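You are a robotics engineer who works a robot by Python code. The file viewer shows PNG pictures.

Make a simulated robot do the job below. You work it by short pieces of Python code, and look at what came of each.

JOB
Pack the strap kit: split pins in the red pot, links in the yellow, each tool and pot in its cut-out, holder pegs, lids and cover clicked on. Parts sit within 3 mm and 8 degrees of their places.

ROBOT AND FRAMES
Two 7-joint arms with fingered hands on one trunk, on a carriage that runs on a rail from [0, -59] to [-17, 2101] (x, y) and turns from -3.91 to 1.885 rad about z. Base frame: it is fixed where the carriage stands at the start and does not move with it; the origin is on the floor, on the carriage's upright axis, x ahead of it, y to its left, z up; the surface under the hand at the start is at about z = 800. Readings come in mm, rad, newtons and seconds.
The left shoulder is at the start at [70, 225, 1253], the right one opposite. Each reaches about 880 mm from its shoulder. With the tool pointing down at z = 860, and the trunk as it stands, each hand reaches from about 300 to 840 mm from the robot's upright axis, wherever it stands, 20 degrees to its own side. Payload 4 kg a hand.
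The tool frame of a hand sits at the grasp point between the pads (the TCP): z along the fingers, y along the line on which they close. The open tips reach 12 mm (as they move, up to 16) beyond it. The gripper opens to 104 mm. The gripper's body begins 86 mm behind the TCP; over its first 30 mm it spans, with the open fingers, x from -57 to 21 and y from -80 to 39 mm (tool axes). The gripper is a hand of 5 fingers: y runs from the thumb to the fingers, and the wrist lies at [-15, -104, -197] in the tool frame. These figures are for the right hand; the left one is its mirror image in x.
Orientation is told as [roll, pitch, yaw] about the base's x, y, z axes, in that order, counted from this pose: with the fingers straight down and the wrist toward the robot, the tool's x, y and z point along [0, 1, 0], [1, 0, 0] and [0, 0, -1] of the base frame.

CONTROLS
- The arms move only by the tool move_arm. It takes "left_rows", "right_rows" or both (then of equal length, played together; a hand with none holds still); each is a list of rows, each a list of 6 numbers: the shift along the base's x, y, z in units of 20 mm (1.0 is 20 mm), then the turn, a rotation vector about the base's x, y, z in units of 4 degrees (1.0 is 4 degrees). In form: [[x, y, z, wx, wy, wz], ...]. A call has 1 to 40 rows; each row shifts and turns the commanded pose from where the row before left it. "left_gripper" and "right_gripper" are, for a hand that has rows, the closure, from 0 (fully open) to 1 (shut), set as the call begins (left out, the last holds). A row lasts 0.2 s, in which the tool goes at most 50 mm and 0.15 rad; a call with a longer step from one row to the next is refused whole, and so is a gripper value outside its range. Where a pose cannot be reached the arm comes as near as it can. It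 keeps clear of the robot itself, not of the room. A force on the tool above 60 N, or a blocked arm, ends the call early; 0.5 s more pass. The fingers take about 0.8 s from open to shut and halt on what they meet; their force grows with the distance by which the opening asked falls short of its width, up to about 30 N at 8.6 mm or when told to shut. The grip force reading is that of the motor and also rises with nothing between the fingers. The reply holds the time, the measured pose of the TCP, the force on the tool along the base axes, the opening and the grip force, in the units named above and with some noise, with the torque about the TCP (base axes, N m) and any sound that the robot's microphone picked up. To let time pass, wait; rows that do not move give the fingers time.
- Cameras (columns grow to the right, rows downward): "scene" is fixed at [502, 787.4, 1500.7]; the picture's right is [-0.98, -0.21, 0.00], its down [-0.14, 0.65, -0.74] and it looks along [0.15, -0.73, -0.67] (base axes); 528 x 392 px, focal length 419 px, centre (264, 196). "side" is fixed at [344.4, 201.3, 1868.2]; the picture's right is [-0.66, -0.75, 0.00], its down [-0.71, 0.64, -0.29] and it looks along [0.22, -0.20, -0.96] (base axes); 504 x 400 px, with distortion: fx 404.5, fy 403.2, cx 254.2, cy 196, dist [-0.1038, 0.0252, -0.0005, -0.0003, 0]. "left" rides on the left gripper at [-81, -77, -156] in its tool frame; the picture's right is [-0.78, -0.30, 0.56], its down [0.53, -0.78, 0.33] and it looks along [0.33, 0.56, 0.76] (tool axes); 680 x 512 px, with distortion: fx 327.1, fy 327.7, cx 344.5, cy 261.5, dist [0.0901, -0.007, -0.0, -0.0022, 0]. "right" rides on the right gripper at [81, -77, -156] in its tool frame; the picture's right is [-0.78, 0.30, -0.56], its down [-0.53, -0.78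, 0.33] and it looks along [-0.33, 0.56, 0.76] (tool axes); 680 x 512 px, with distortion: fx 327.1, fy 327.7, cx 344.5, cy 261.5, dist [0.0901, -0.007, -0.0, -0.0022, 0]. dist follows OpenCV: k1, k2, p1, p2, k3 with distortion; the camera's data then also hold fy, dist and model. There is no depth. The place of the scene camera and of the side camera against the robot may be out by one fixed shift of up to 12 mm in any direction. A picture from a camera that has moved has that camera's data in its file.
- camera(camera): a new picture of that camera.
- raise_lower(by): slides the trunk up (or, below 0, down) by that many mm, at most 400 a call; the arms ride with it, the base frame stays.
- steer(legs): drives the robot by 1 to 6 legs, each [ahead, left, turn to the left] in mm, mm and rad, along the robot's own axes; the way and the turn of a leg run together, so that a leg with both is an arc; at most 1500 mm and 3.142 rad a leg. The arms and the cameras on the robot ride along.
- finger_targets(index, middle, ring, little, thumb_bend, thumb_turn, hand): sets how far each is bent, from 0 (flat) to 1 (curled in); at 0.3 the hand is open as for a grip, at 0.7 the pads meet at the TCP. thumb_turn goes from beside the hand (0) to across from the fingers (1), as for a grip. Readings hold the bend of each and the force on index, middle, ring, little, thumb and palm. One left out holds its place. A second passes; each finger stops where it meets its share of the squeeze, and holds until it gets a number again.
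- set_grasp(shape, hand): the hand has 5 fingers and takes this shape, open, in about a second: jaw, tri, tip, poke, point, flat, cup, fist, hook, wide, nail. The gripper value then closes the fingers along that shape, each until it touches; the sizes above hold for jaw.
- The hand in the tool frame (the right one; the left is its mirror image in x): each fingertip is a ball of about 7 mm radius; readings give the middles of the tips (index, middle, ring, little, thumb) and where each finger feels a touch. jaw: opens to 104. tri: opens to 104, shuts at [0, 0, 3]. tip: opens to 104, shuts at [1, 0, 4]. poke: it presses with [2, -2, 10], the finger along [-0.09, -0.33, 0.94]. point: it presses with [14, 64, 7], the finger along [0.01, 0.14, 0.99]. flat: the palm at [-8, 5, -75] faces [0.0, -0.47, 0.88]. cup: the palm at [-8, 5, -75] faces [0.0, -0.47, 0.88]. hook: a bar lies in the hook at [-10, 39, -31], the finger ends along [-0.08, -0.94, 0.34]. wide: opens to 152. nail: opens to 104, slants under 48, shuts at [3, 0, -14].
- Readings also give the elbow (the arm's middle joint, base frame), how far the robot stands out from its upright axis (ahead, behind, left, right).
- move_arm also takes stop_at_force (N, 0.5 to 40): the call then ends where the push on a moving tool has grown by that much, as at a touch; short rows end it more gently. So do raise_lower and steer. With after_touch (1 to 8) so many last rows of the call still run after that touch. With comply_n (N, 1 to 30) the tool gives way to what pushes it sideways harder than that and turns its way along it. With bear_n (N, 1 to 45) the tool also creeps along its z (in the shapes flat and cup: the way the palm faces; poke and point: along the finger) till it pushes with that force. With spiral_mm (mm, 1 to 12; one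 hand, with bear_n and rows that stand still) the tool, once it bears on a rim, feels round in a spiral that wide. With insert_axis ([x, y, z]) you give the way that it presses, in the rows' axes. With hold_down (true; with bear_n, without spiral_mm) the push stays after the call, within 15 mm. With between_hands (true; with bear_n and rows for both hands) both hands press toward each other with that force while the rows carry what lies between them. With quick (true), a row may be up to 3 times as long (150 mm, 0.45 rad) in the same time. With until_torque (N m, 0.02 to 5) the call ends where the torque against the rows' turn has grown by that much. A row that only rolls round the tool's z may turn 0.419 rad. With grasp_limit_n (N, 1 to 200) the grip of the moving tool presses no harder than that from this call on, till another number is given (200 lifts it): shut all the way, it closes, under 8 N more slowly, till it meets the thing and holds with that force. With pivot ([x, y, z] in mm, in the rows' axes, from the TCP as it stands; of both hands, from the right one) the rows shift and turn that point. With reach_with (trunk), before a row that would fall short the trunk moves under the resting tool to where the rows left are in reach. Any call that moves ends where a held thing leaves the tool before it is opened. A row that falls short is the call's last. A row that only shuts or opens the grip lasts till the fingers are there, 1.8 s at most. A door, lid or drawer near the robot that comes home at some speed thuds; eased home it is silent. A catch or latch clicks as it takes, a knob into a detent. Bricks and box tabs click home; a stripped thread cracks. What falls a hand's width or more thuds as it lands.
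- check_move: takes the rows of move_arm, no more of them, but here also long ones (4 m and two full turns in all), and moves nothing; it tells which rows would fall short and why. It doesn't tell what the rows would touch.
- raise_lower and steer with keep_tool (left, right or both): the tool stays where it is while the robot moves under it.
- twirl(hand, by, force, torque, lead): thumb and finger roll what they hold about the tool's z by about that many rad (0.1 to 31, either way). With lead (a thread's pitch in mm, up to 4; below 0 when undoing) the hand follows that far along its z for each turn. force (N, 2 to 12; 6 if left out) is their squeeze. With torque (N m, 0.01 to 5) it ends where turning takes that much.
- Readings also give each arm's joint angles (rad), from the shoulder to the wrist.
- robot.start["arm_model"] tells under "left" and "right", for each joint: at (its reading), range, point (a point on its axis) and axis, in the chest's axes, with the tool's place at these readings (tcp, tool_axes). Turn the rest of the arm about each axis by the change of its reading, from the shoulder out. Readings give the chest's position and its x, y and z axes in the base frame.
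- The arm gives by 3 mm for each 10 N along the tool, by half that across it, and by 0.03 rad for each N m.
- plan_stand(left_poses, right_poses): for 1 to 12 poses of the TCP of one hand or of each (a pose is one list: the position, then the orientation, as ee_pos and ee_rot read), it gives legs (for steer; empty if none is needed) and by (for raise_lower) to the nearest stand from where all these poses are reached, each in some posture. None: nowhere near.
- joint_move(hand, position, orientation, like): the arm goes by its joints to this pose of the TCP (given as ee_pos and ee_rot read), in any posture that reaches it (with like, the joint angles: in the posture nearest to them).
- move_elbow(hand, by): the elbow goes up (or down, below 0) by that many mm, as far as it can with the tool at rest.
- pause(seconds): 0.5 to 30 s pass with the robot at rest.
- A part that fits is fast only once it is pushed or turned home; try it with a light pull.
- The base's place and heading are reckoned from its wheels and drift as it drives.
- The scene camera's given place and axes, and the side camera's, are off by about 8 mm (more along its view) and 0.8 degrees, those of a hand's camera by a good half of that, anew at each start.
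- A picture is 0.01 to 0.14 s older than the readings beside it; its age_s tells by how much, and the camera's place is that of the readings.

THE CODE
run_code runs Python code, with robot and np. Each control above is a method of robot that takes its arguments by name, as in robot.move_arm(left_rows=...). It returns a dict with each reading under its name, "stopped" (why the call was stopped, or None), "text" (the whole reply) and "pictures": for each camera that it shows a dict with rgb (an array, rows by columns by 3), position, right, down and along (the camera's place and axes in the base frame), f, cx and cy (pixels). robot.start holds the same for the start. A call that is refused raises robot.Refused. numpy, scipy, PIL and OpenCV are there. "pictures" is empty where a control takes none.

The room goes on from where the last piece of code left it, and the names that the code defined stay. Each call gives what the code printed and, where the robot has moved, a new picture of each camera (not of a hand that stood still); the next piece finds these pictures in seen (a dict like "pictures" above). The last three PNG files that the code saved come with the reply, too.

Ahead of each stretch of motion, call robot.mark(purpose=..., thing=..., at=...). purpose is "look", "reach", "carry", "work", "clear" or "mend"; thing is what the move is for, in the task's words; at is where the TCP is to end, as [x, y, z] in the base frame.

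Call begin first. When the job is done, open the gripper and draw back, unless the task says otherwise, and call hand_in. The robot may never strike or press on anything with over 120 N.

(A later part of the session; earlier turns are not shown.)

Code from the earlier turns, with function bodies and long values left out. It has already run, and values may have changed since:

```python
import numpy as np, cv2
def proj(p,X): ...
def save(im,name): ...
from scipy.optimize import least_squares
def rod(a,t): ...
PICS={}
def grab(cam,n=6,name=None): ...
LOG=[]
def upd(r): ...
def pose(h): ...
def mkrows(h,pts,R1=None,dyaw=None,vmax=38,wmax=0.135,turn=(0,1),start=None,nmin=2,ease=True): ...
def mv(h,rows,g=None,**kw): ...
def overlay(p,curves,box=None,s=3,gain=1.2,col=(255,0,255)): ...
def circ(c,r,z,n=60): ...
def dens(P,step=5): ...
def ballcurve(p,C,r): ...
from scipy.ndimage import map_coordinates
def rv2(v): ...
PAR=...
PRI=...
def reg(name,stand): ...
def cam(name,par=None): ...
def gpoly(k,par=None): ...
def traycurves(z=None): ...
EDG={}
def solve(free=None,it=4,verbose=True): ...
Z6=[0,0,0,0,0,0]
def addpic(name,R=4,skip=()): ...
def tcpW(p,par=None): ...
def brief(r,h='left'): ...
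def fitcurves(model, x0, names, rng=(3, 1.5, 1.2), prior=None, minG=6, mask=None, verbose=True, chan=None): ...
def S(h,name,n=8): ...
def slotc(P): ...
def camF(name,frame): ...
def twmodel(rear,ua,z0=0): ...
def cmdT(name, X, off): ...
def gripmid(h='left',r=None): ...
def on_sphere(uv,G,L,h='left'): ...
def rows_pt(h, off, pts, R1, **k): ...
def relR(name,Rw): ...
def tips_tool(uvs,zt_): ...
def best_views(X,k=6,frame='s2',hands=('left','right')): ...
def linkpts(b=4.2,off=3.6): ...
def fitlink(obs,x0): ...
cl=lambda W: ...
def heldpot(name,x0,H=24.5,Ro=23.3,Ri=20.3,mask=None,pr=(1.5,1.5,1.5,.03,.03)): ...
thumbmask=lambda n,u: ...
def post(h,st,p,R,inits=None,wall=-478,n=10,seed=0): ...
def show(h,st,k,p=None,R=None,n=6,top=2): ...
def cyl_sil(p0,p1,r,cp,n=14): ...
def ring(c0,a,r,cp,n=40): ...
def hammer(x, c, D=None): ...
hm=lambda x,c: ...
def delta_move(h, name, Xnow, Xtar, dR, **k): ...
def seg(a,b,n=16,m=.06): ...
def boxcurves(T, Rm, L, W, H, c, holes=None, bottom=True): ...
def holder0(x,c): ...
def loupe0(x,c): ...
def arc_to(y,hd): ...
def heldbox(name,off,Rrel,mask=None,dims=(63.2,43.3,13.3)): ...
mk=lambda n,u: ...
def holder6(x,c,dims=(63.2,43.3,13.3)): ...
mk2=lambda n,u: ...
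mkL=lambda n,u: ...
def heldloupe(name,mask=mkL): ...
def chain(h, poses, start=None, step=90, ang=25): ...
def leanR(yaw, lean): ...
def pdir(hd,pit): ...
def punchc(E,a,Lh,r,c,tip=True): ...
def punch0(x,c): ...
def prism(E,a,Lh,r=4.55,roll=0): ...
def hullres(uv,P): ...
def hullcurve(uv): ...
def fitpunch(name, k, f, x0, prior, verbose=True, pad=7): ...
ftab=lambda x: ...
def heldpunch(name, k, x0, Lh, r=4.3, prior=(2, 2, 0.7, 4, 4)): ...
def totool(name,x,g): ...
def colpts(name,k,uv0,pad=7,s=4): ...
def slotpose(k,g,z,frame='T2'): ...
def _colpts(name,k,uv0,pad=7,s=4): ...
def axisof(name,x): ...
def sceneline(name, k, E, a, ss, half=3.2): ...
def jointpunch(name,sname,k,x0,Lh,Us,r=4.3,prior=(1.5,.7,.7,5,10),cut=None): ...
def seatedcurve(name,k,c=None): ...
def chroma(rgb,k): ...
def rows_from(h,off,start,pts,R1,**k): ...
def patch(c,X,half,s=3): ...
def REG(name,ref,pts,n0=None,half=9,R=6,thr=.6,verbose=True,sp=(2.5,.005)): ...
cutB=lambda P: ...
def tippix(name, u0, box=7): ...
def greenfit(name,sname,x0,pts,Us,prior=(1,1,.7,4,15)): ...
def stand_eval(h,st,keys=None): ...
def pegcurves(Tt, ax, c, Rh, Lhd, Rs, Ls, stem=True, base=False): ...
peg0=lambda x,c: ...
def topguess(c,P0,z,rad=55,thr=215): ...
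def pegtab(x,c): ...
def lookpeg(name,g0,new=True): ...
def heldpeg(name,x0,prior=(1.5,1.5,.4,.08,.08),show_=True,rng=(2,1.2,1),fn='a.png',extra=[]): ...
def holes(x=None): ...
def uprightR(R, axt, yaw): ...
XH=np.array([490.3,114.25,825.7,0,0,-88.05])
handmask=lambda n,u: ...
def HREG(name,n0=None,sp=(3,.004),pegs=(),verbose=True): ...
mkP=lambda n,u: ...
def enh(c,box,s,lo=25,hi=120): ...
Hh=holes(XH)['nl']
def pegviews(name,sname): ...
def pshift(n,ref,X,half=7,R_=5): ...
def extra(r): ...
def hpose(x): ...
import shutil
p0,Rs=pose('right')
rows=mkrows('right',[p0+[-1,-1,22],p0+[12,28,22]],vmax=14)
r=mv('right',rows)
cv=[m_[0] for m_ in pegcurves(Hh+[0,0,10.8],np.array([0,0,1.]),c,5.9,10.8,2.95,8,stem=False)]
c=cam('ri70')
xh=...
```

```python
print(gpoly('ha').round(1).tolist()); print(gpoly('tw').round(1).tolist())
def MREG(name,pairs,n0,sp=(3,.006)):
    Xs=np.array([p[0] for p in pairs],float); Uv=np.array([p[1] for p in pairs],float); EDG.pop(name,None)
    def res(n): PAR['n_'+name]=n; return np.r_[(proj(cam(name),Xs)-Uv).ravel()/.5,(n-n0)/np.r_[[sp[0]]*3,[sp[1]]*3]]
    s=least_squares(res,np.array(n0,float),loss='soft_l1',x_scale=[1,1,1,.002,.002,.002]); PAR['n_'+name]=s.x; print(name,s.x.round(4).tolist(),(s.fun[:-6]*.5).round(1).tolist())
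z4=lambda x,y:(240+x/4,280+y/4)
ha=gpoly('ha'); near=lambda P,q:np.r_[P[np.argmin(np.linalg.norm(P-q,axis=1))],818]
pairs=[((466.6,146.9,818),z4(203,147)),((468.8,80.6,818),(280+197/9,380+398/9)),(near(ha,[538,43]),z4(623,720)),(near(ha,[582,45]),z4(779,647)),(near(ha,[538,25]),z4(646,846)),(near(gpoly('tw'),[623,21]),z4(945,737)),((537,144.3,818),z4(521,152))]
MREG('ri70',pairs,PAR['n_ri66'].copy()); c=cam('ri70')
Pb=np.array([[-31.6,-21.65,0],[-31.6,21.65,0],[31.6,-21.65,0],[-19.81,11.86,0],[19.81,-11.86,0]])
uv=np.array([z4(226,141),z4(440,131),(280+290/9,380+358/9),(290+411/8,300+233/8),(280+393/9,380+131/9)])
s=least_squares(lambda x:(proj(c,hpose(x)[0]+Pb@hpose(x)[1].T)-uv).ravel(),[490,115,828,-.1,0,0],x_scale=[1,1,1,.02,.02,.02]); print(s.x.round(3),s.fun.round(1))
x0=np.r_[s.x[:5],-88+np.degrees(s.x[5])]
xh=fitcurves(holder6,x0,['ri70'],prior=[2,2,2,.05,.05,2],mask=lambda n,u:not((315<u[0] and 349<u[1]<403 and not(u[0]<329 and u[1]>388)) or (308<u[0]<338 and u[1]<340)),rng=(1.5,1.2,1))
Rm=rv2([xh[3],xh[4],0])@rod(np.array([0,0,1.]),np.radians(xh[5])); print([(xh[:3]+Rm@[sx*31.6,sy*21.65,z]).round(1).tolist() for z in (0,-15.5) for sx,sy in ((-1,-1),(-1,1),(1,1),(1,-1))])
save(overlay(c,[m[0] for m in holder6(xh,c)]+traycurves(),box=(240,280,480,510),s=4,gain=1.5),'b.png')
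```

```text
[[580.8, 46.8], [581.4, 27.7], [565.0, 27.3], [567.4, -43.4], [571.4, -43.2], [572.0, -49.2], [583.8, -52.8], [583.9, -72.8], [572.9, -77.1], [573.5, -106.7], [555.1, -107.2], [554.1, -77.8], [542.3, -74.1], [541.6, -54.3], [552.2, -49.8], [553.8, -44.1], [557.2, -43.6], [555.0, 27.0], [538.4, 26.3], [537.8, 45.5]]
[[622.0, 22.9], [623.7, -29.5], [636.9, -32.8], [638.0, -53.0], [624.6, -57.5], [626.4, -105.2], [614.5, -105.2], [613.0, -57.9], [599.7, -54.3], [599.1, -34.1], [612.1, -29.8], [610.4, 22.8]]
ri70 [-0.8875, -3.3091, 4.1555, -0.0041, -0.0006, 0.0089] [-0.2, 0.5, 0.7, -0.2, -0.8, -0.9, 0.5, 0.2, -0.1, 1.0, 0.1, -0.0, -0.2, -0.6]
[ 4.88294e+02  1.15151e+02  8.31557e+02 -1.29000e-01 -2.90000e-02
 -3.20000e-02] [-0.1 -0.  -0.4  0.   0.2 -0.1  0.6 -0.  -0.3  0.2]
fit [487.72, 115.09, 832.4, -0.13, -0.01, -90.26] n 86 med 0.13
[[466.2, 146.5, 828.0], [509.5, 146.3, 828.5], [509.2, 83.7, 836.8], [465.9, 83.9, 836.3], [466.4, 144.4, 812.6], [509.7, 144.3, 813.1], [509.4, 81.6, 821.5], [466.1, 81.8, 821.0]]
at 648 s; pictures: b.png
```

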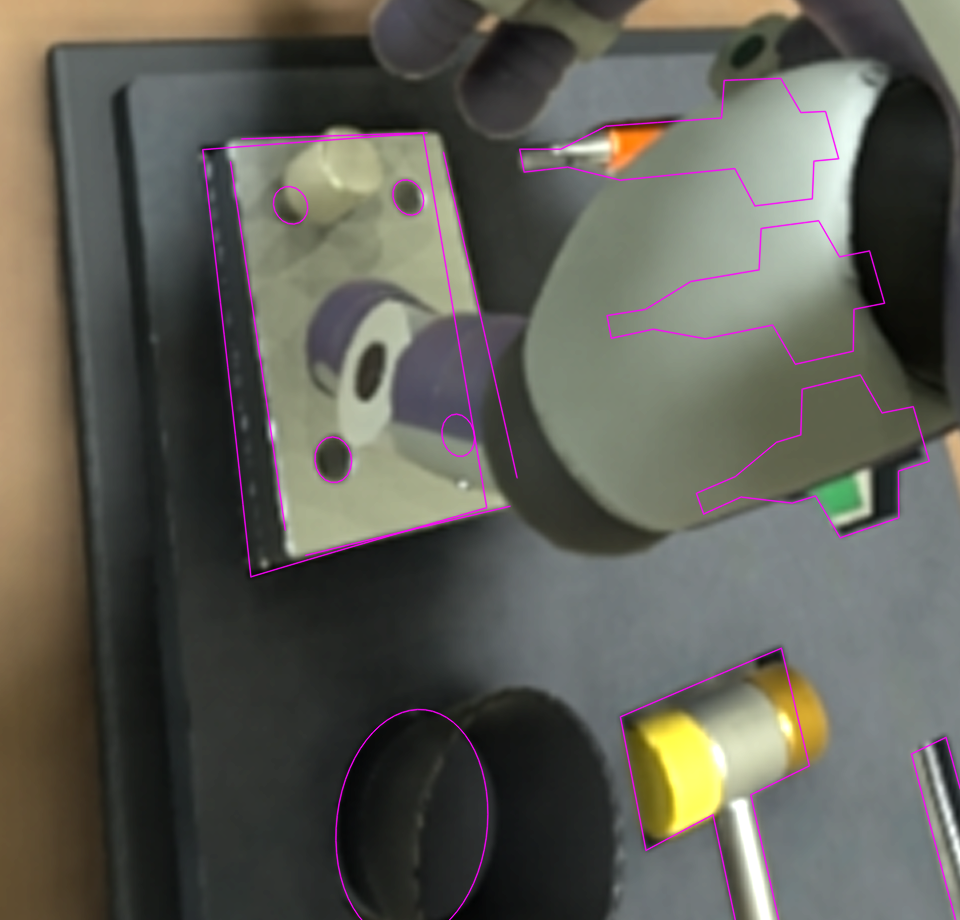

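```python
Hn=xh[:3]+Rm@[-19.81,-11.86,0]; nH=Rm[:,2]; print(Hn.round(1),nH.round(3))
def pegin(x,c):
    ax=rv2([x[1],x[2],0])@nH; return pegcurves(Hn+np.r_[x[3],x[4],0]+ax*(18.8-x[0]),ax,c,5.95,10.8,2.95,8,stem=False)
for d0 in (0,2):
    x=fitcurves(pegin,[d0,0,0,0,0],['ri70'],prior=[3,.1,.1,.15,.15],rng=(2,1.2,1),minG=4); print('depth',x[0].round(1),'lean deg',np.degrees(x[1:3]).round(1))
ax=rv2([x[1],x[2],0])@nH; print(ax.round(3),'top',(Hn+ax*(18.8-x[0])).round(1))
grab('scene',40,'sc36'); reg('sc36','s2'); cs=camF('sc36','T2'); u=proj(cs,Hn+[0,0,8]).ravel(); bx=(u[0]-15,u[1]-15,u[0]+15,u[1]+15)
i1=overlay(c,[m_[0] for m_ in pegin(x,c)]+[circ(Hn,3.2,Hn[2])],box=(300,305,345,350),s=10.6,gain=1.5)[:476,:476]
i0=enh(c,(300,305,345,350),10.6,20,170)[:476,:476]
save(np.vstack([np.hstack([i0,i1]),np.hstack([overlay(cs,[],box=bx,s=16,gain=1.4)[:476,:476],overlay(cs,[m_[0] for m_ in pegin(x,cs)]+[m[0] for m in holder6(xh,cs)],box=bx,s=16,gain=1.4)[:476,:476]])]),'a.png')
```

```text
[476.  134.8 829.6] [-0.012  0.133  0.991]
fit [2.26, -0.12, 0.06, 1.69, 0.0] n 72 med 0.2
depth 2.3 lean deg [-7.   3.2]
fit [-6.34, 0.07, -0.16, 0.07, -0.04] n 70 med 0.25
depth -6.3 lean deg [ 3.9 -9.1]
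[-0.169  0.066  0.983] top [471.7 136.4 854.4]
at 648 s; pictures: a.png
```

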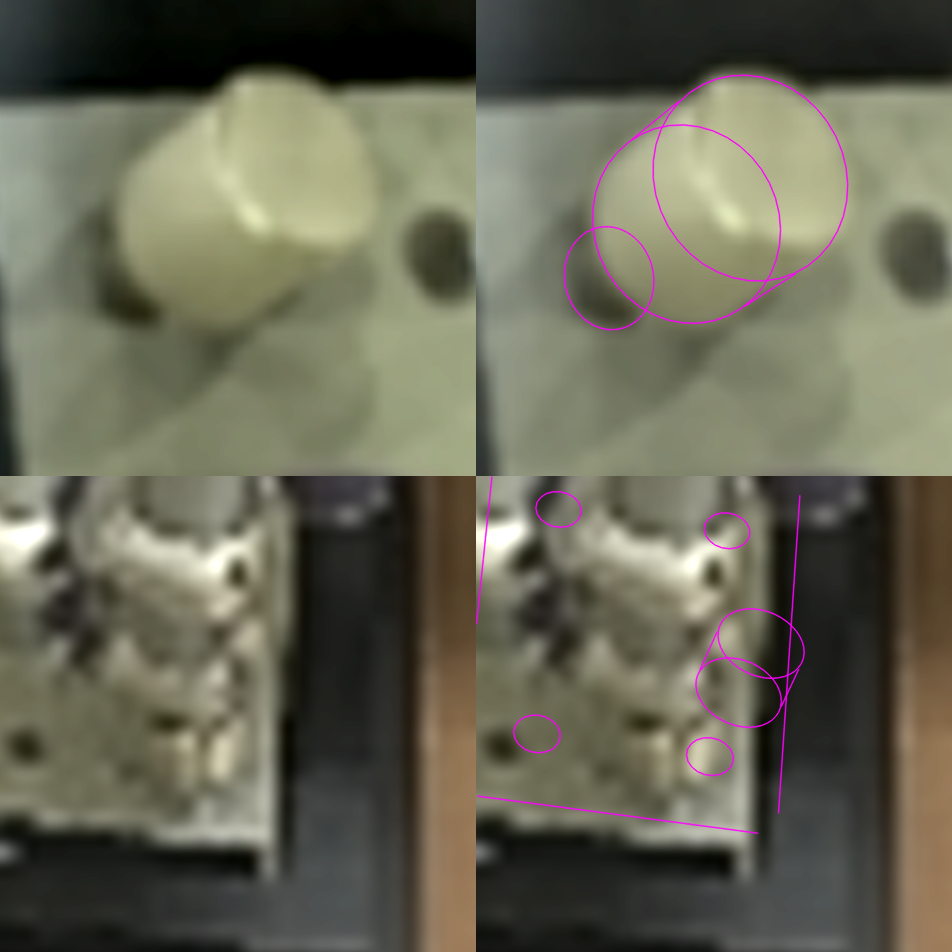

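```python
z=lambda P:np.array(P,float)/10.6+[300,305]
Ptop=z([(222,100),(245,75),(280,68),(325,90),(360,130),(378,190),(360,232),(310,245),(262,232),(222,175)]); Pbot=z([(118,210),(135,170),(125,265),(160,305),(215,328),(255,318)]); Psd=z([(170,138),(200,115),(300,285)])
def dcurve(uv,P): 
    uv=dens(np.c_[uv,0*uv[:,0]],.05)[:,:2]; return np.min(np.linalg.norm(P[:,None]-uv[None],axis=2),1)
def rs(x):
    cv=[proj(c,m_[0]) for m_ in pegin(x,c)]
    return np.r_[dcurve(cv[0],Ptop),dcurve(cv[1],Pbot),np.minimum(dcurve(cv[2],Psd),dcurve(cv[3],Psd)),x[3:5]/.8*.3]
for x0 in ([2.3,-.12,.06,0,0],[4,-.3,.2,0,0],[1,-.2,.1,0,0]):
    s=least_squares(rs,x0,x_scale=[1,.05,.05,.5,.5],diff_step=None); x=s.x; ax=rv2([x[1],x[2],0])@nH; print('depth',x[0].round(1),'lean',np.degrees(x[1:3]).round(1),x[3:].round(1),'rms',np.sqrt(np.mean(s.fun**2)).round(2),ax.round(2),(Hn+ax*(18.8-x[0])).round(1))
x=least_squares(rs,[4,-.3,.2,0,0],x_scale=[1,.05,.05,.5,.5]).x
sh=np.array([2.2,1.6,-3.5]); 
i1=overlay(c,[m_[0] for m_ in pegin(x,c)]+[circ(Hn,3.2,Hn[2])],box=(300,305,345,350),s=10.6,gain=1.5)[:476,:476]
i2=overlay(cs,[m_[0]+sh for m_ in pegin(x,cs)]+[m[0]+sh for m in holder6(xh,cs)],box=bx,s=16,gain=1.4)[:476,:476]
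save(np.hstack([i1,i2]),'a.png')
```

```text
depth 0.9 lean [-7.5  6.7] [ 0.4 -0.8] rms 0.21 [0.1  0.26 0.96] [477.8 139.4 846.8]
depth 0.9 lean [-7.5  6.6] [ 0.4 -0.8] rms 0.21 [0.1  0.26 0.96] [477.8 139.4 846.8]
depth 0.9 lean [-7.5  6.6] [ 0.4 -0.8] rms 0.21 [0.1  0.26 0.96] [477.8 139.4 846.8]
at 648 s; pictures: a.png
```

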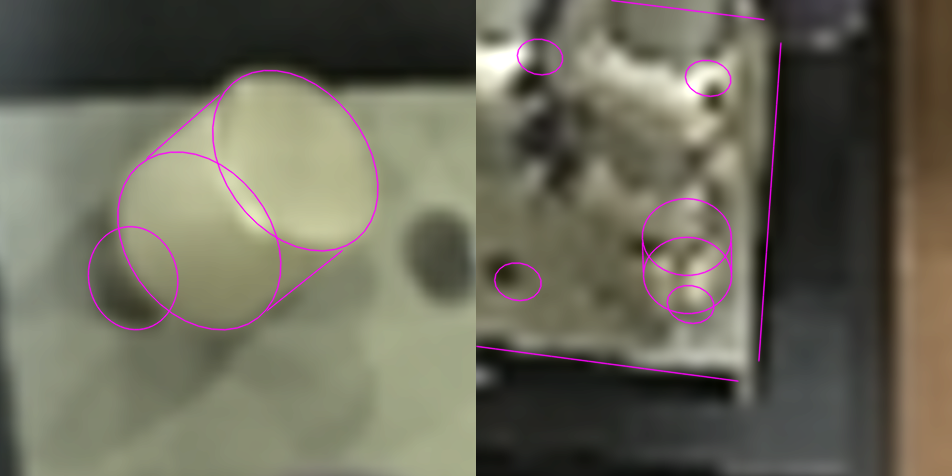

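```python
print(sorted({k for l in LOG for k in l if not k.startswith(('left','right'))}))
robot.mark(purpose='mend',thing='holder peg',at=[468,137,848])
r=upd(robot.set_grasp(shape='poke',hand='right')); brief(r,'right'); print(r['right_fingertips'],r['right_bend'])
S('right','ri71',n=12); PAR['n_ri71']=PAR['n_ri70'].copy(); c=cam('ri71'); t,R=tcpW(PICS['ri71']); f=np.array(r['right_fingertips'])
save(overlay(c,[ballcurve(c,t+R@f[0],7)]+[m_[0] for m_ in pegin(x,c)],box=(270,260,420,420),s=6,gain=1.6),'a.png'); xpg=x.copy(); print(t,t+R@f[0])
```

```text
['chest axes', 'chest position', 'cut short', 'heard', 'robot x, y, heading', 'stands out', 'stopped', 'stopped in row 2 (left hand)', 'stopped in row 2 (right hand)', 'stopped in row 3 (left hand)', 'stopped in row 4 (left hand)', 'stopped in row 4 (right hand)', 'stopped in row 5 (left hand)', 'stopped in row 5 (right hand)', 'stopped in row 6 (right hand)', 't', 'text', 'trunk travel left (down, up)']
649.6 stop None | pos [467.2, 131.8, 864.7] w 0.0 g 0.0 ff [0.0, 0.0, 0.1] dist 43.8 tips [1.8, 5.4, 3.5] [9.7, 0.5, -39.3] F [0.1, -1.2, 0.1] touch None {}
[[1.8, 5.4, 3.5], [-9.0, -4.5, -44.5], [-24.6, -7.0, -49.4], [-38.0, -8.6, -55.9], [9.7, 0.5, -39.3]] [0.7, 0.92, 0.92, 0.92, 1.0, 0.95]
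[474.68990116 130.14360544 870.56764582] [475.92899124 135.71878641 867.09892661]
at 650 s; pictures: scene, right, side, a.png
```

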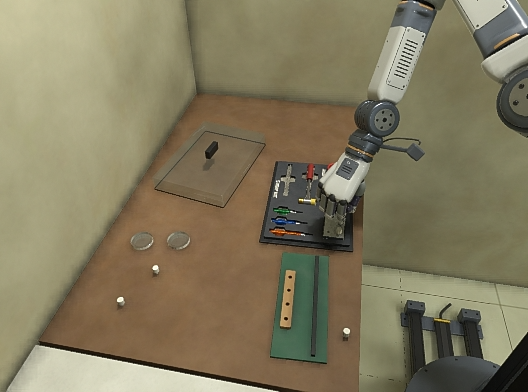

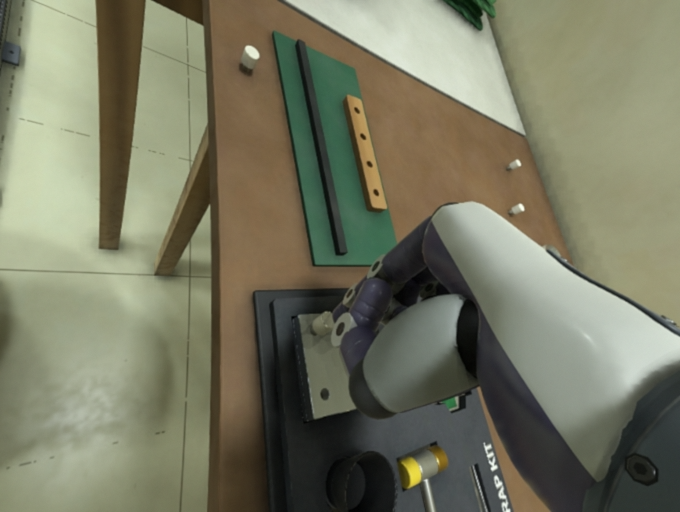

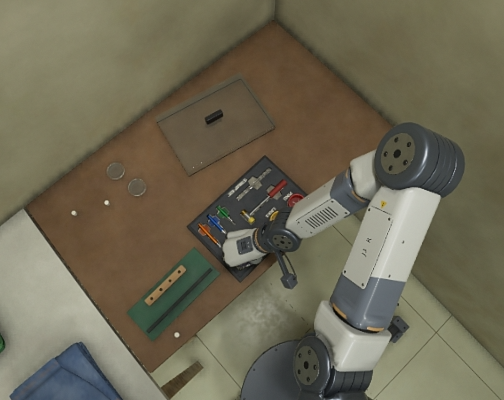

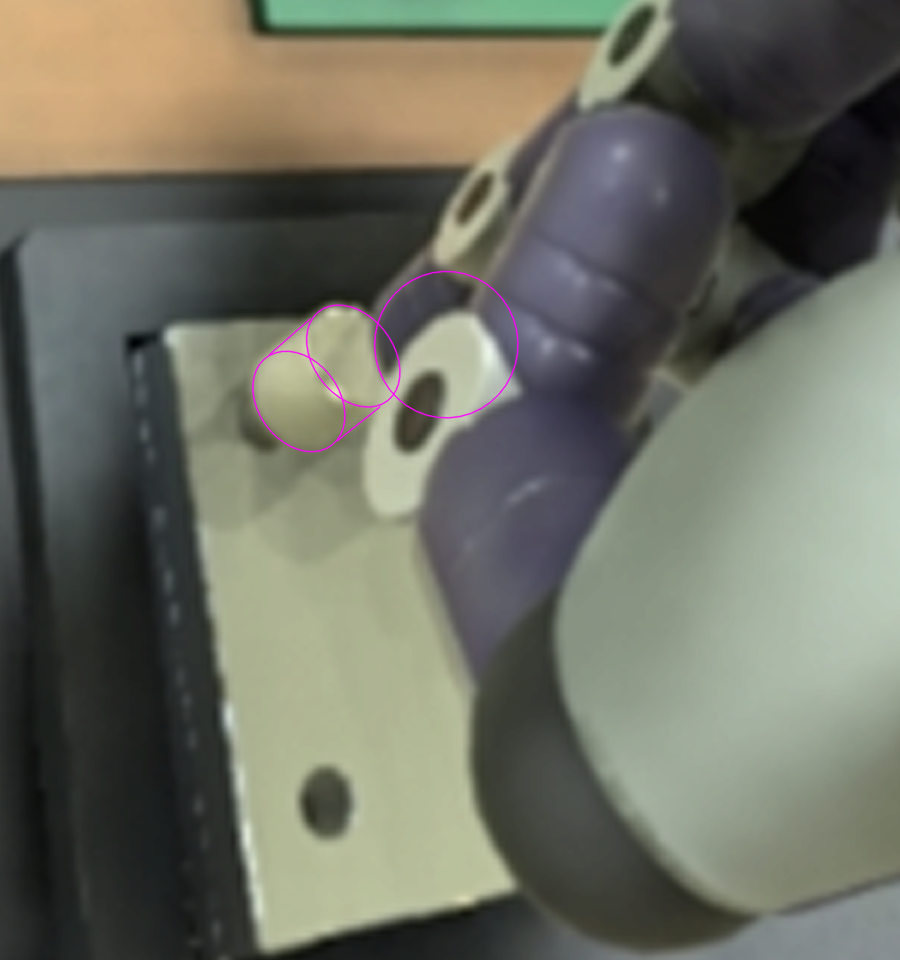

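```python
for l in LOG:
    if 'heard' in l: print(l['t'],l['heard'])
print([(l['t'],l['right_ee_pos'][2]) for l in LOG[-16:]])
```

```text
357.5 thud
[(625.9, 818.6), (627.9, 818.9), (631.2, 849.1), (633.0, 838.0), (634.9, 837.0), (636.2, 833.3), (637.3, 832.7), (638.8, 831.6), (639.7, 831.4), (640.8, 834.2), (642.5, 858.5), (643.0, 858.2), (644.7, 850.9), (646.5, 843.4), (648.0, 865.1), (649.6, 864.7)]
at 650 s; pictures: none, as the robot has not moved
```

```python
CP=np.array([1.8,6.9,11.])
ax=rv2([xpg[1],xpg[2],0])@nH; top=Hn+np.r_[xpg[3:5],0]+ax*(18.8-xpg[0]); print(top)
P=cmdT('ri71',top,CP); p0=pose('right')[0]
rows=mkrows('right',[np.r_[P[:2],p0[2]-6],P-[0,0,3]],vmax=3.5)
r=mv('right',rows,stop_at_force=1.3); brief(r,'right'); print('below expected',P[2]-pose('right')[0][2])
def look(name,ref,box=(290,285,370,365),sname=None):
    S('right',name,n=14); PAR['n_'+name]=PAR['n_'+ref].copy(); c=cam(name); ims=[enh(c,box,6,15,170)[:479,:479]]
    sname='sc_'+name; grab('scene',30,sname); reg(sname,'s2'); cs=camF(sname,'T2'); u=proj(cs,[484,124,835.]).ravel(); ims.append(overlay(cs,[],box=(u[0]-20,u[1]-20,u[0]+20,u[1]+20),s=12,gain=1.4)[:479,:479])
    save(np.hstack(ims),'a.png')
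look('ri72','ri71')
```

```text
[478.18207679 138.66914233 846.79366249]
651.8 stop stopped in row 7 (right hand): the force on the tool changed by as much as was asked; the commanded pose now lies on the row's line, as far along as the tool got | pos [468.4, 133.9, 852.2] w 0.0 g 0.1 ff [1.6, 0.0, 0.0] dist 44.7 tips [1.6, 0.6, 3.6] [6.1, -4.4, -40.6] F [-1.1, -0.4, 1.0] touch [[3.5, 3.5, 11.4], None, None, None, None] {}
below expected -0.31555710449481467
at 652 s; pictures: scene, right, side, a.png
```

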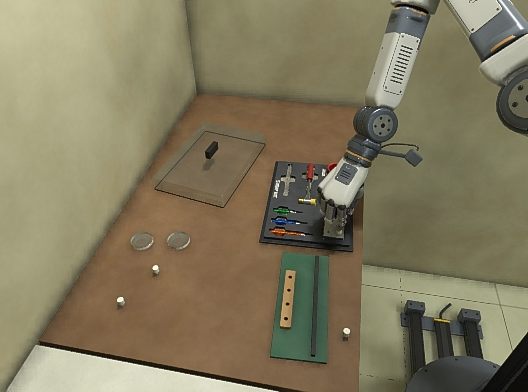

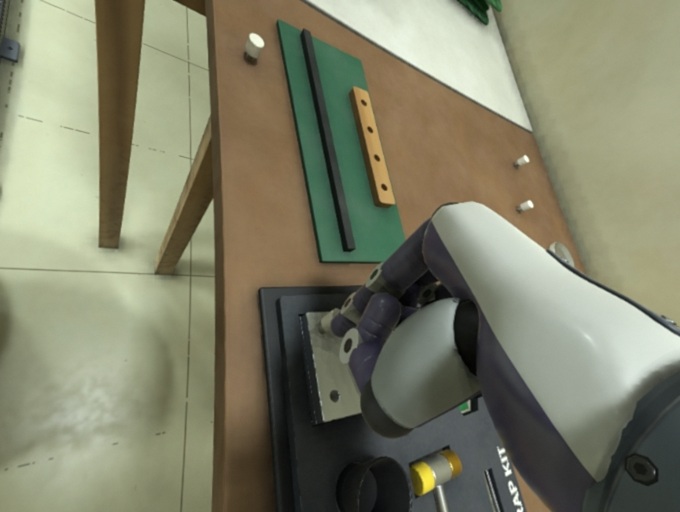

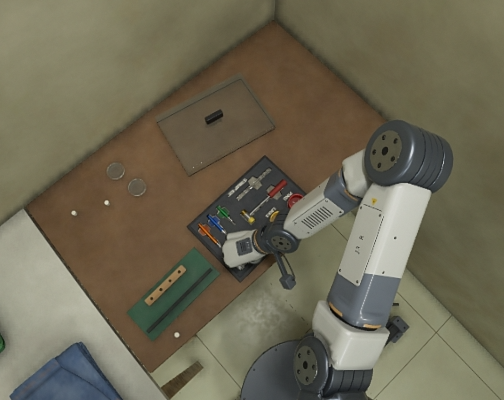

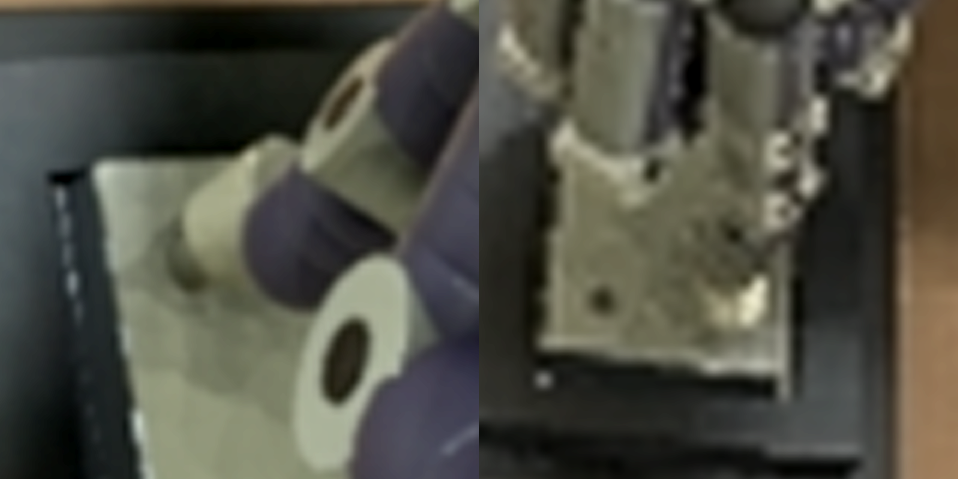

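```python
z0=pose('right')[0][2]
r=mv('right',[[-.7/20,-.7/20,0,0,0,0]]*4+[Z6],bear_n=2,insert_axis=[0,-.13,-.99]); brief(r,'right'); print('went',z0-pose('right')[0][2])
look('ri73','ri71')
```

```text
653.1 stop None | pos [466.4, 130.3, 850.0] w 0.0 g 0.0 ff [0.1, 0.0, 0.0] dist 44.4 tips [1.8, 1.3, 3.2] [6.1, -4.4, -40.6] F [-0.1, 0.0, 0.1] touch None {}
went 2.2000000000000455
at 653 s; pictures: scene, right, side, a.png
```

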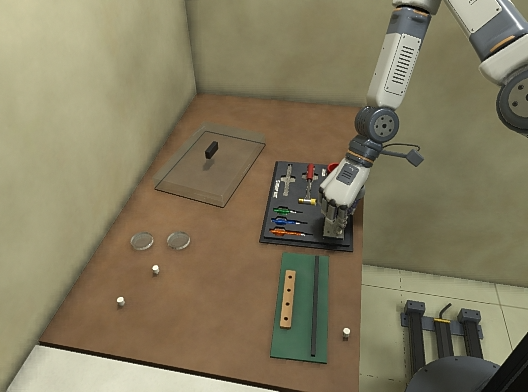

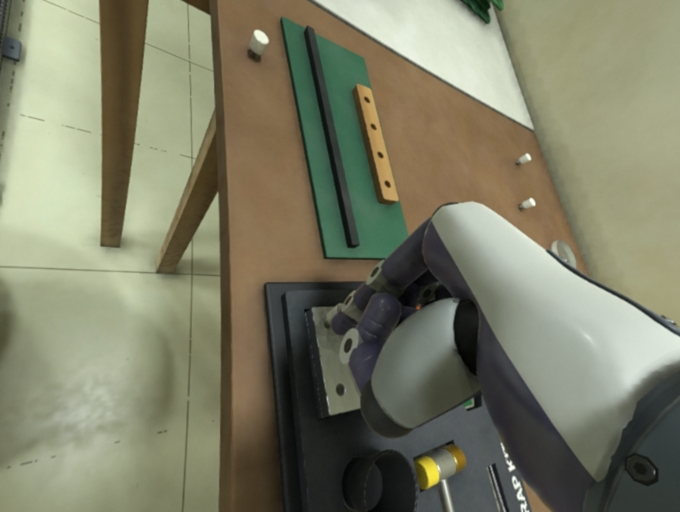

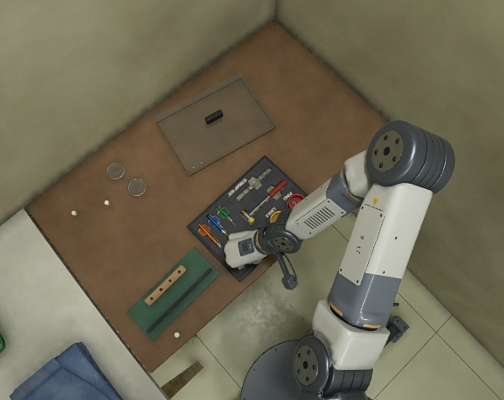

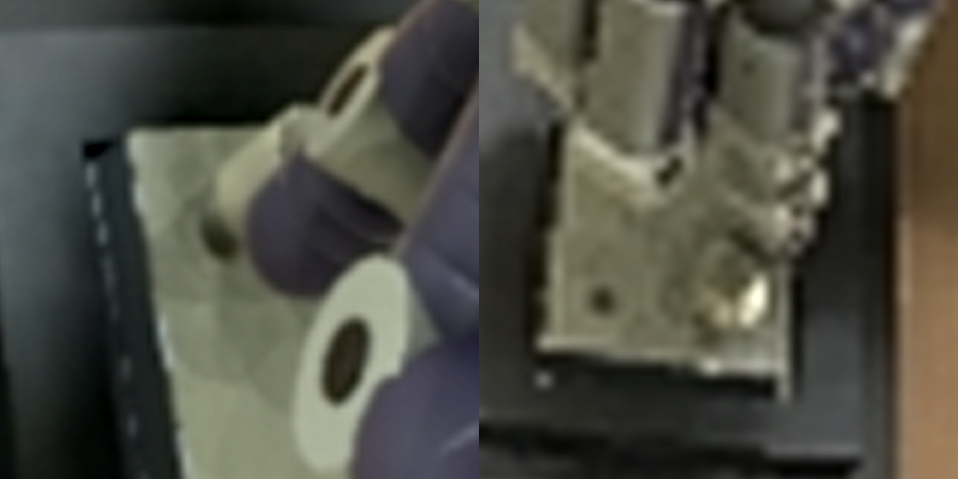

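```python
pokemask=lambda n,u: not((u[0]>326 and u[1]<338) or (u[0]>336 and u[1]<372) or u[0]>357) and not(u[0]>320 and u[1]<330 and u[1]>300)
def hfit(name,x0,mask=pokemask,pr=(3,3,2,.01,.01,.7),show_=False):
    c=cam(name); G=np.log(cv2.GaussianBlur(c['rgb'].astype(np.float32).mean(2),(0,0),.8)+8); best=None
    Rm=rv2([x0[3],x0[4],0])@rod(np.array([0,0,1.]),np.radians(x0[5])); cs=[x0[:3]+Rm@[sx*31.6,sy*21.65,0] for sx,sy in ((1,1),(-1,1),(-1,-1),(1,-1))]; inn=[];out=[]
    for i in range(4):
        s_=seg(cs[i],cs[(i+1)%4],14); nn=(cs[i]+cs[(i+1)%4])/2-x0[:3]; nn/=np.linalg.norm(nn); inn.append(s_+nn*.8); out.append(s_-nn*.8)
    inn=np.vstack(inn); out=np.vstack(out)
    for dx in np.arange(-6,6.1,.5):
        for dy in np.arange(-6,6.1,.5):
            ui=proj(c,inn+[dx,dy,0]); uo=proj(c,out+[dx,dy,0]); ok=np.array([mask(0,u) for u in ui])
            sc=np.clip(map_coordinates(G,[uo[:,1],uo[:,0]],order=1)-map_coordinates(G,[ui[:,1],ui[:,0]],order=1),-.8,.8)[ok].sum()
            if best is None or sc>best[0]: best=(sc,dx,dy)
    x=fitcurves(holder6,np.array(x0)+np.r_[best[1],best[2],0,0,0,0],[name],prior=list(pr),mask=mask,rng=(1.5,1.2,1))
    if show_: save(overlay(c,[m[0] for m in holder6(x,c)],box=(280,280,420,440),s=6,gain=1.6),'b.png')
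    return x
def hframe(x): return np.array(x[:3]),rv2([x[3],x[4],0])@rod(np.array([0,0,1.]),np.radians(x[5]))
x73=hfit('ri73',xh,show_=True); T,Rm=hframe(x73); Hn=T+Rm@[-19.81,-11.86,0]; nH=Rm[:,2]
ax=rv2([xpg[1],xpg[2],0])@nH; top=Hn+np.r_[xpg[3:5],0]+ax*(18.8-xpg[0]); t,R=tcpW(PICS['ri73']); BP=np.array([1.7,1.0,3.4]); print(top.round(1),(t+R@BP).round(1))
c=cam('ri73'); save(overlay(c,[m_[0] for m_ in pegin(xpg,c)]+[ballcurve(c,t+R@BP,7)],box=(305,290,365,350),s=15,gain=1.7),'a.png')
```

```text
fit [488.18, 115.6, 832.24, -0.13, -0.01, -90.27] n 45 med 0.18
[478.6 139.2 846.6] [472.1 130.9 852.4]
at 653 s; pictures: b.png, a.png
```

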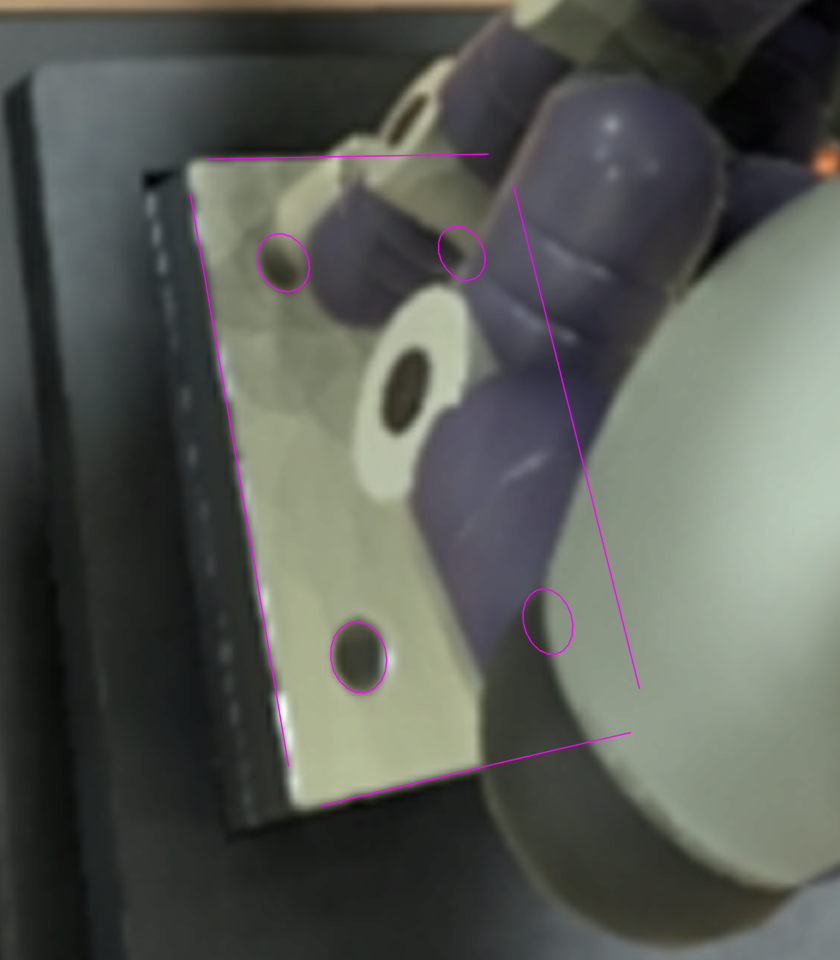

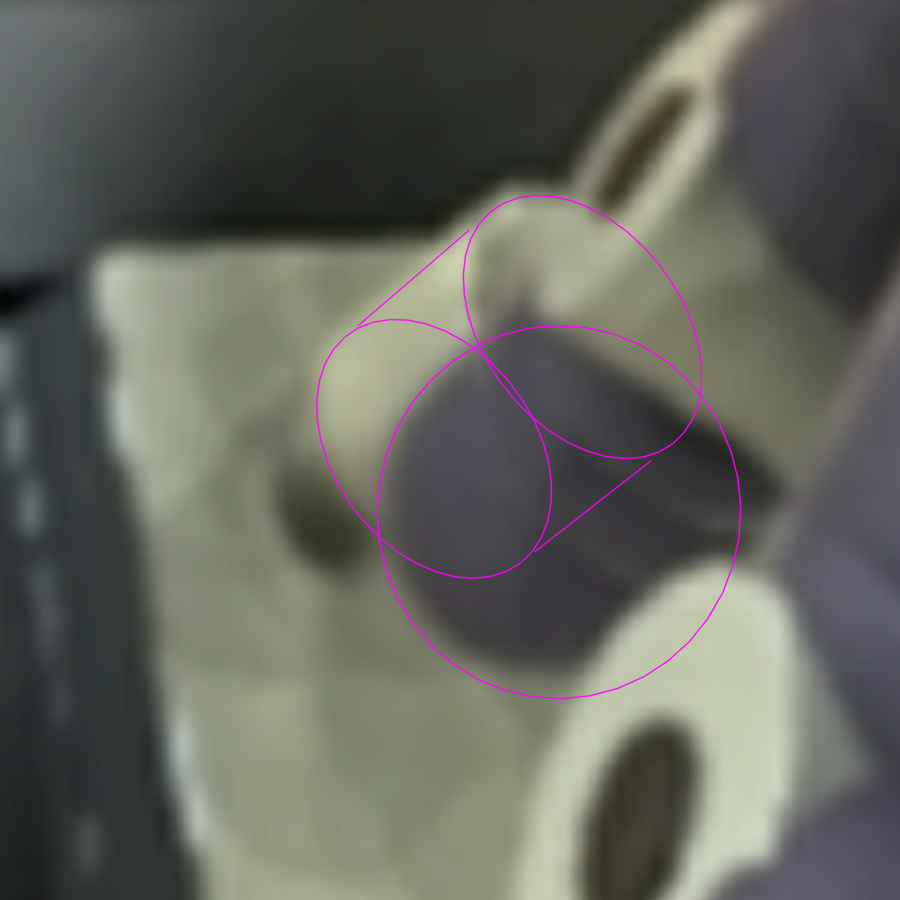

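```python
d=np.array([.6,.8,0]); Bt=top+d*11; Bt[2]=849.0
P=cmdT('ri73',Bt,BP); p0=pose('right')[0]
rows=mkrows('right',[p0+[-1,-1,9],np.r_[P[:2]+d[:2]*1.5,p0[2]+9],P+d*1.0],vmax=7)
r=mv('right',rows); brief(r,'right')
rows=[list(np.r_[(-d*1.0+[0,0,-.35])/20,0,0,0])]*5
r=mv('right',rows,stop_at_force=2.5); brief(r,'right')
look('ri74','ri71',box=(290,290,370,370))
```

```text
654.8 stop None | pos [477.6, 149.3, 846.1] w 0.0 g 0.0 ff [0.1, 0.0, 0.0] dist 44.4 tips [1.8, 0.5, 3.3] [6.1, -4.4, -40.6] F [-0.8, -1.2, 0.2] touch None {}
656.1 stop None | pos [475.9, 145.3, 845.3] w 0.0 g 0.1 ff [1.4, 0.0, 0.0] dist 44.4 tips [1.8, 0.5, 3.3] [6.1, -4.4, -40.6] F [0.4, -0.5, 1.2] touch [[1.7, -4.0, 5.6], None, None, None, None] {}
at 656 s; pictures: scene, right, side, a.png
```

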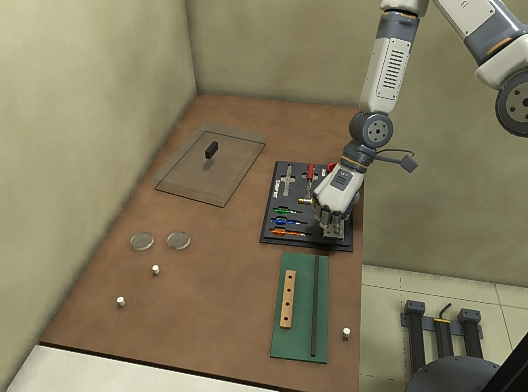

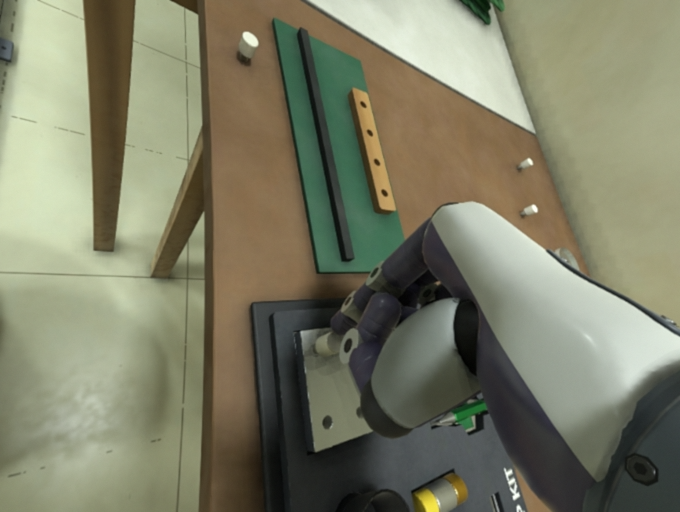

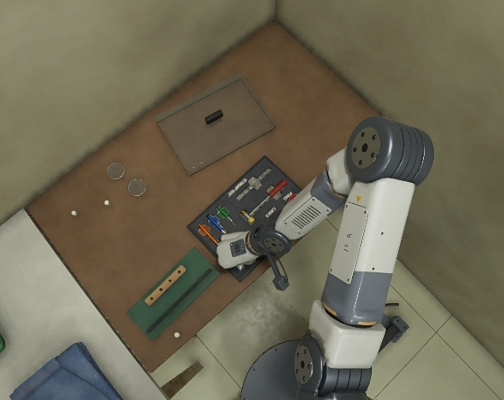

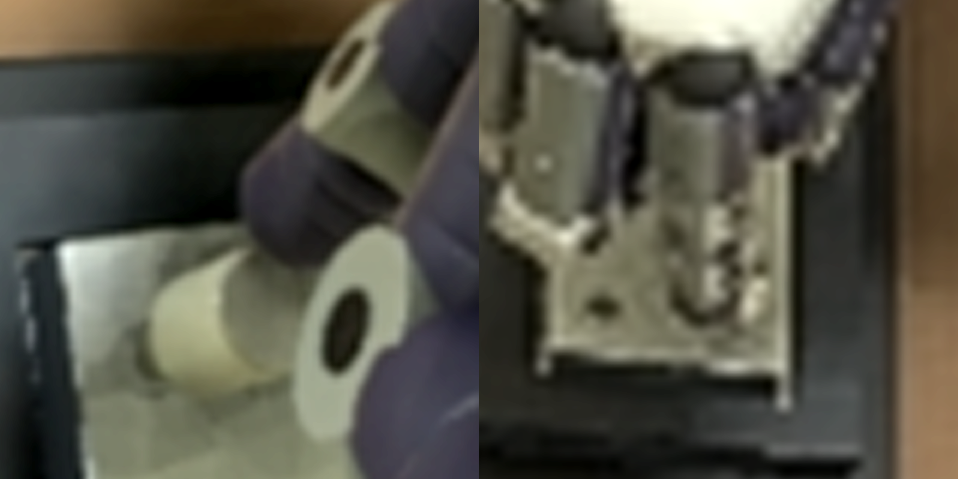

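```python
pm2=lambda n,u: not((u[0]>328 and u[1]<336) or (u[0]>337 and u[1]<372) or (u[0]>349 and u[1]<395) or u[0]>357) and not(311<u[0]<340 and 330<u[1]<358)
x74=hfit('ri74',x73,mask=pm2,show_=True); T,Rm=hframe(x74); Hn=T+Rm@[-19.81,-11.86,0]; nH=Rm[:,2]; c=cam('ri74')
pmk=lambda n,u: u[0]<338 and not(u[0]>330 and u[1]<335.5)
for x0 in ([2,0,0,0,0],[1,-.1,.1,0,0],[3,0,.15,0,0]):
    x=fitcurves(pegin,x0,['ri74'],prior=[3,.15,.15,.1,.1],rng=(2.5,1.5,1),minG=4,mask=pmk); print('depth',x[0].round(1),'lean deg',np.degrees(x[1:3]).round(1))
save(np.hstack([enh(c,(305,320,350,365),10.6,15,170),overlay(c,[m_[0] for m_ in pegin(x,c)]+[circ(Hn,3.2,Hn[2])],box=(305,320,350,365),s=10.6,gain=1.6)]),'a.png')
```

```text
fit [488.48, 114.75, 826.36, -0.02, -0.01, -88.45] n 55 med 0.14
fit [0.65, 0.01, -0.19, 2.87, 0.64] n 51 med 0.17
depth 0.6 lean deg [  0.8 -10.8]
fit [1.18, -0.05, 0.13, -0.01, 0.04] n 51 med 0.16
depth 1.2 lean deg [-2.7  7.6]
fit [1.29, -0.05, 0.14, -0.01, 0.05] n 50 med 0.18
depth 1.3 lean deg [-2.6  7.8]
at 656 s; pictures: b.png, a.png
```

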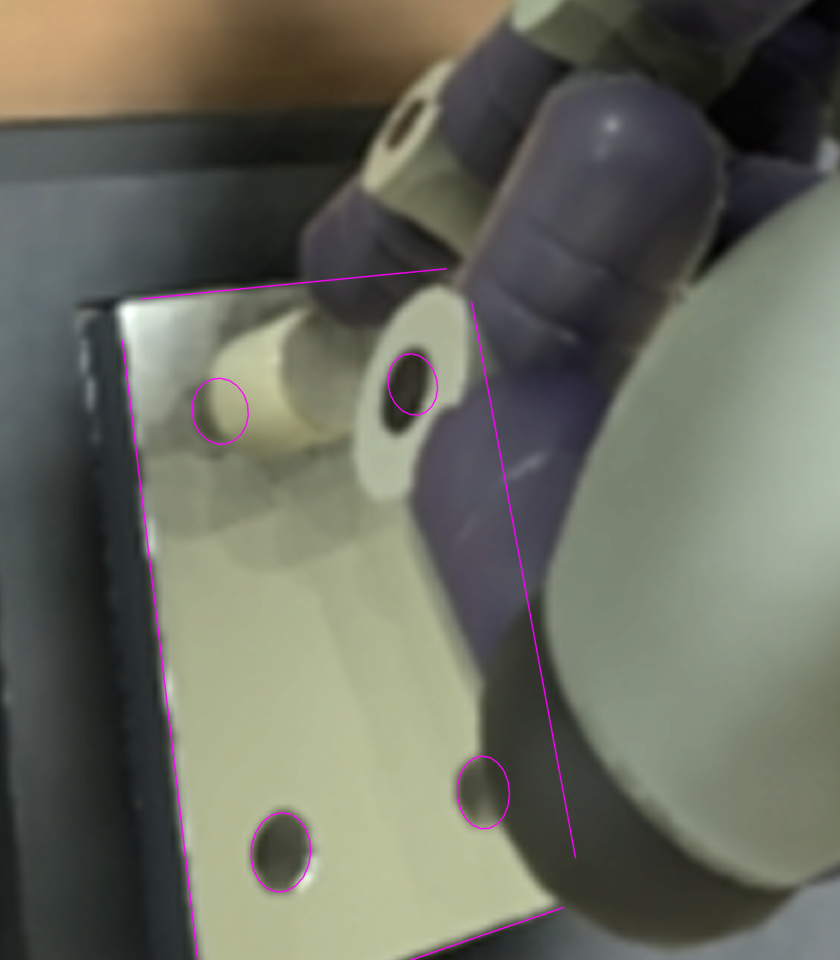

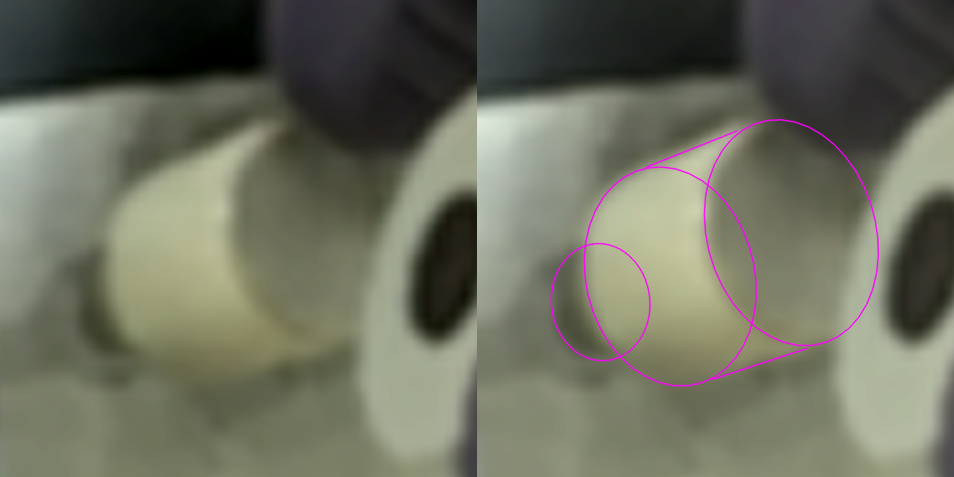

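```python
xpg=x.copy(); ax=rv2([xpg[1],xpg[2],0])@nH; top=Hn+ax*(18.8-xpg[0]); t,R=tcpW(PICS['ri74']); B0=t+R@BP; print(top.round(1),B0.round(1),ax.round(2))
d=np.array([.95,.31,0]); Bt=top+d*9.5; Bt[2]=top[2]+5.2
P=cmdT('ri74',Bt,BP); p0=pose('right')[0]
rows=mkrows('right',[p0+[5,0,3],P+[0,0,1]],vmax=5)
r=mv('right',rows); brief(r,'right')
rows=[list(np.r_[(-d*.9+[0,0,-.8])/20,0,0,0])]*6
r=mv('right',rows,stop_at_force=3.5); brief(r,'right')
look('ri75','ri71',box=(285,285,365,365))
```

```text
[478.3 135.3 843.2] [482.7 144.5 846.6] [0.12 0.06 0.99]
657.3 stop None | pos [480.8, 139.0, 848.5] w 0.0 g 0.0 ff [0.0, 0.1, 0.1] dist 44.4 tips [1.8, 0.5, 3.3] [6.1, -4.4, -40.6] F [0.1, -0.3, -0.6] touch None {}
659.0 stop None | pos [475.4, 136.4, 843.4] w 0.0 g 0.0 ff [1.6, 0.0, 0.0] dist 44.4 tips [2.5, 1.2, 3.3] [6.1, -4.4, -40.6] F [1.6, 0.3, 1.6] touch [[5.7, -2.5, 4.6], None, None, None, None] {}
at 659 s; pictures: scene, right, side, a.png
```

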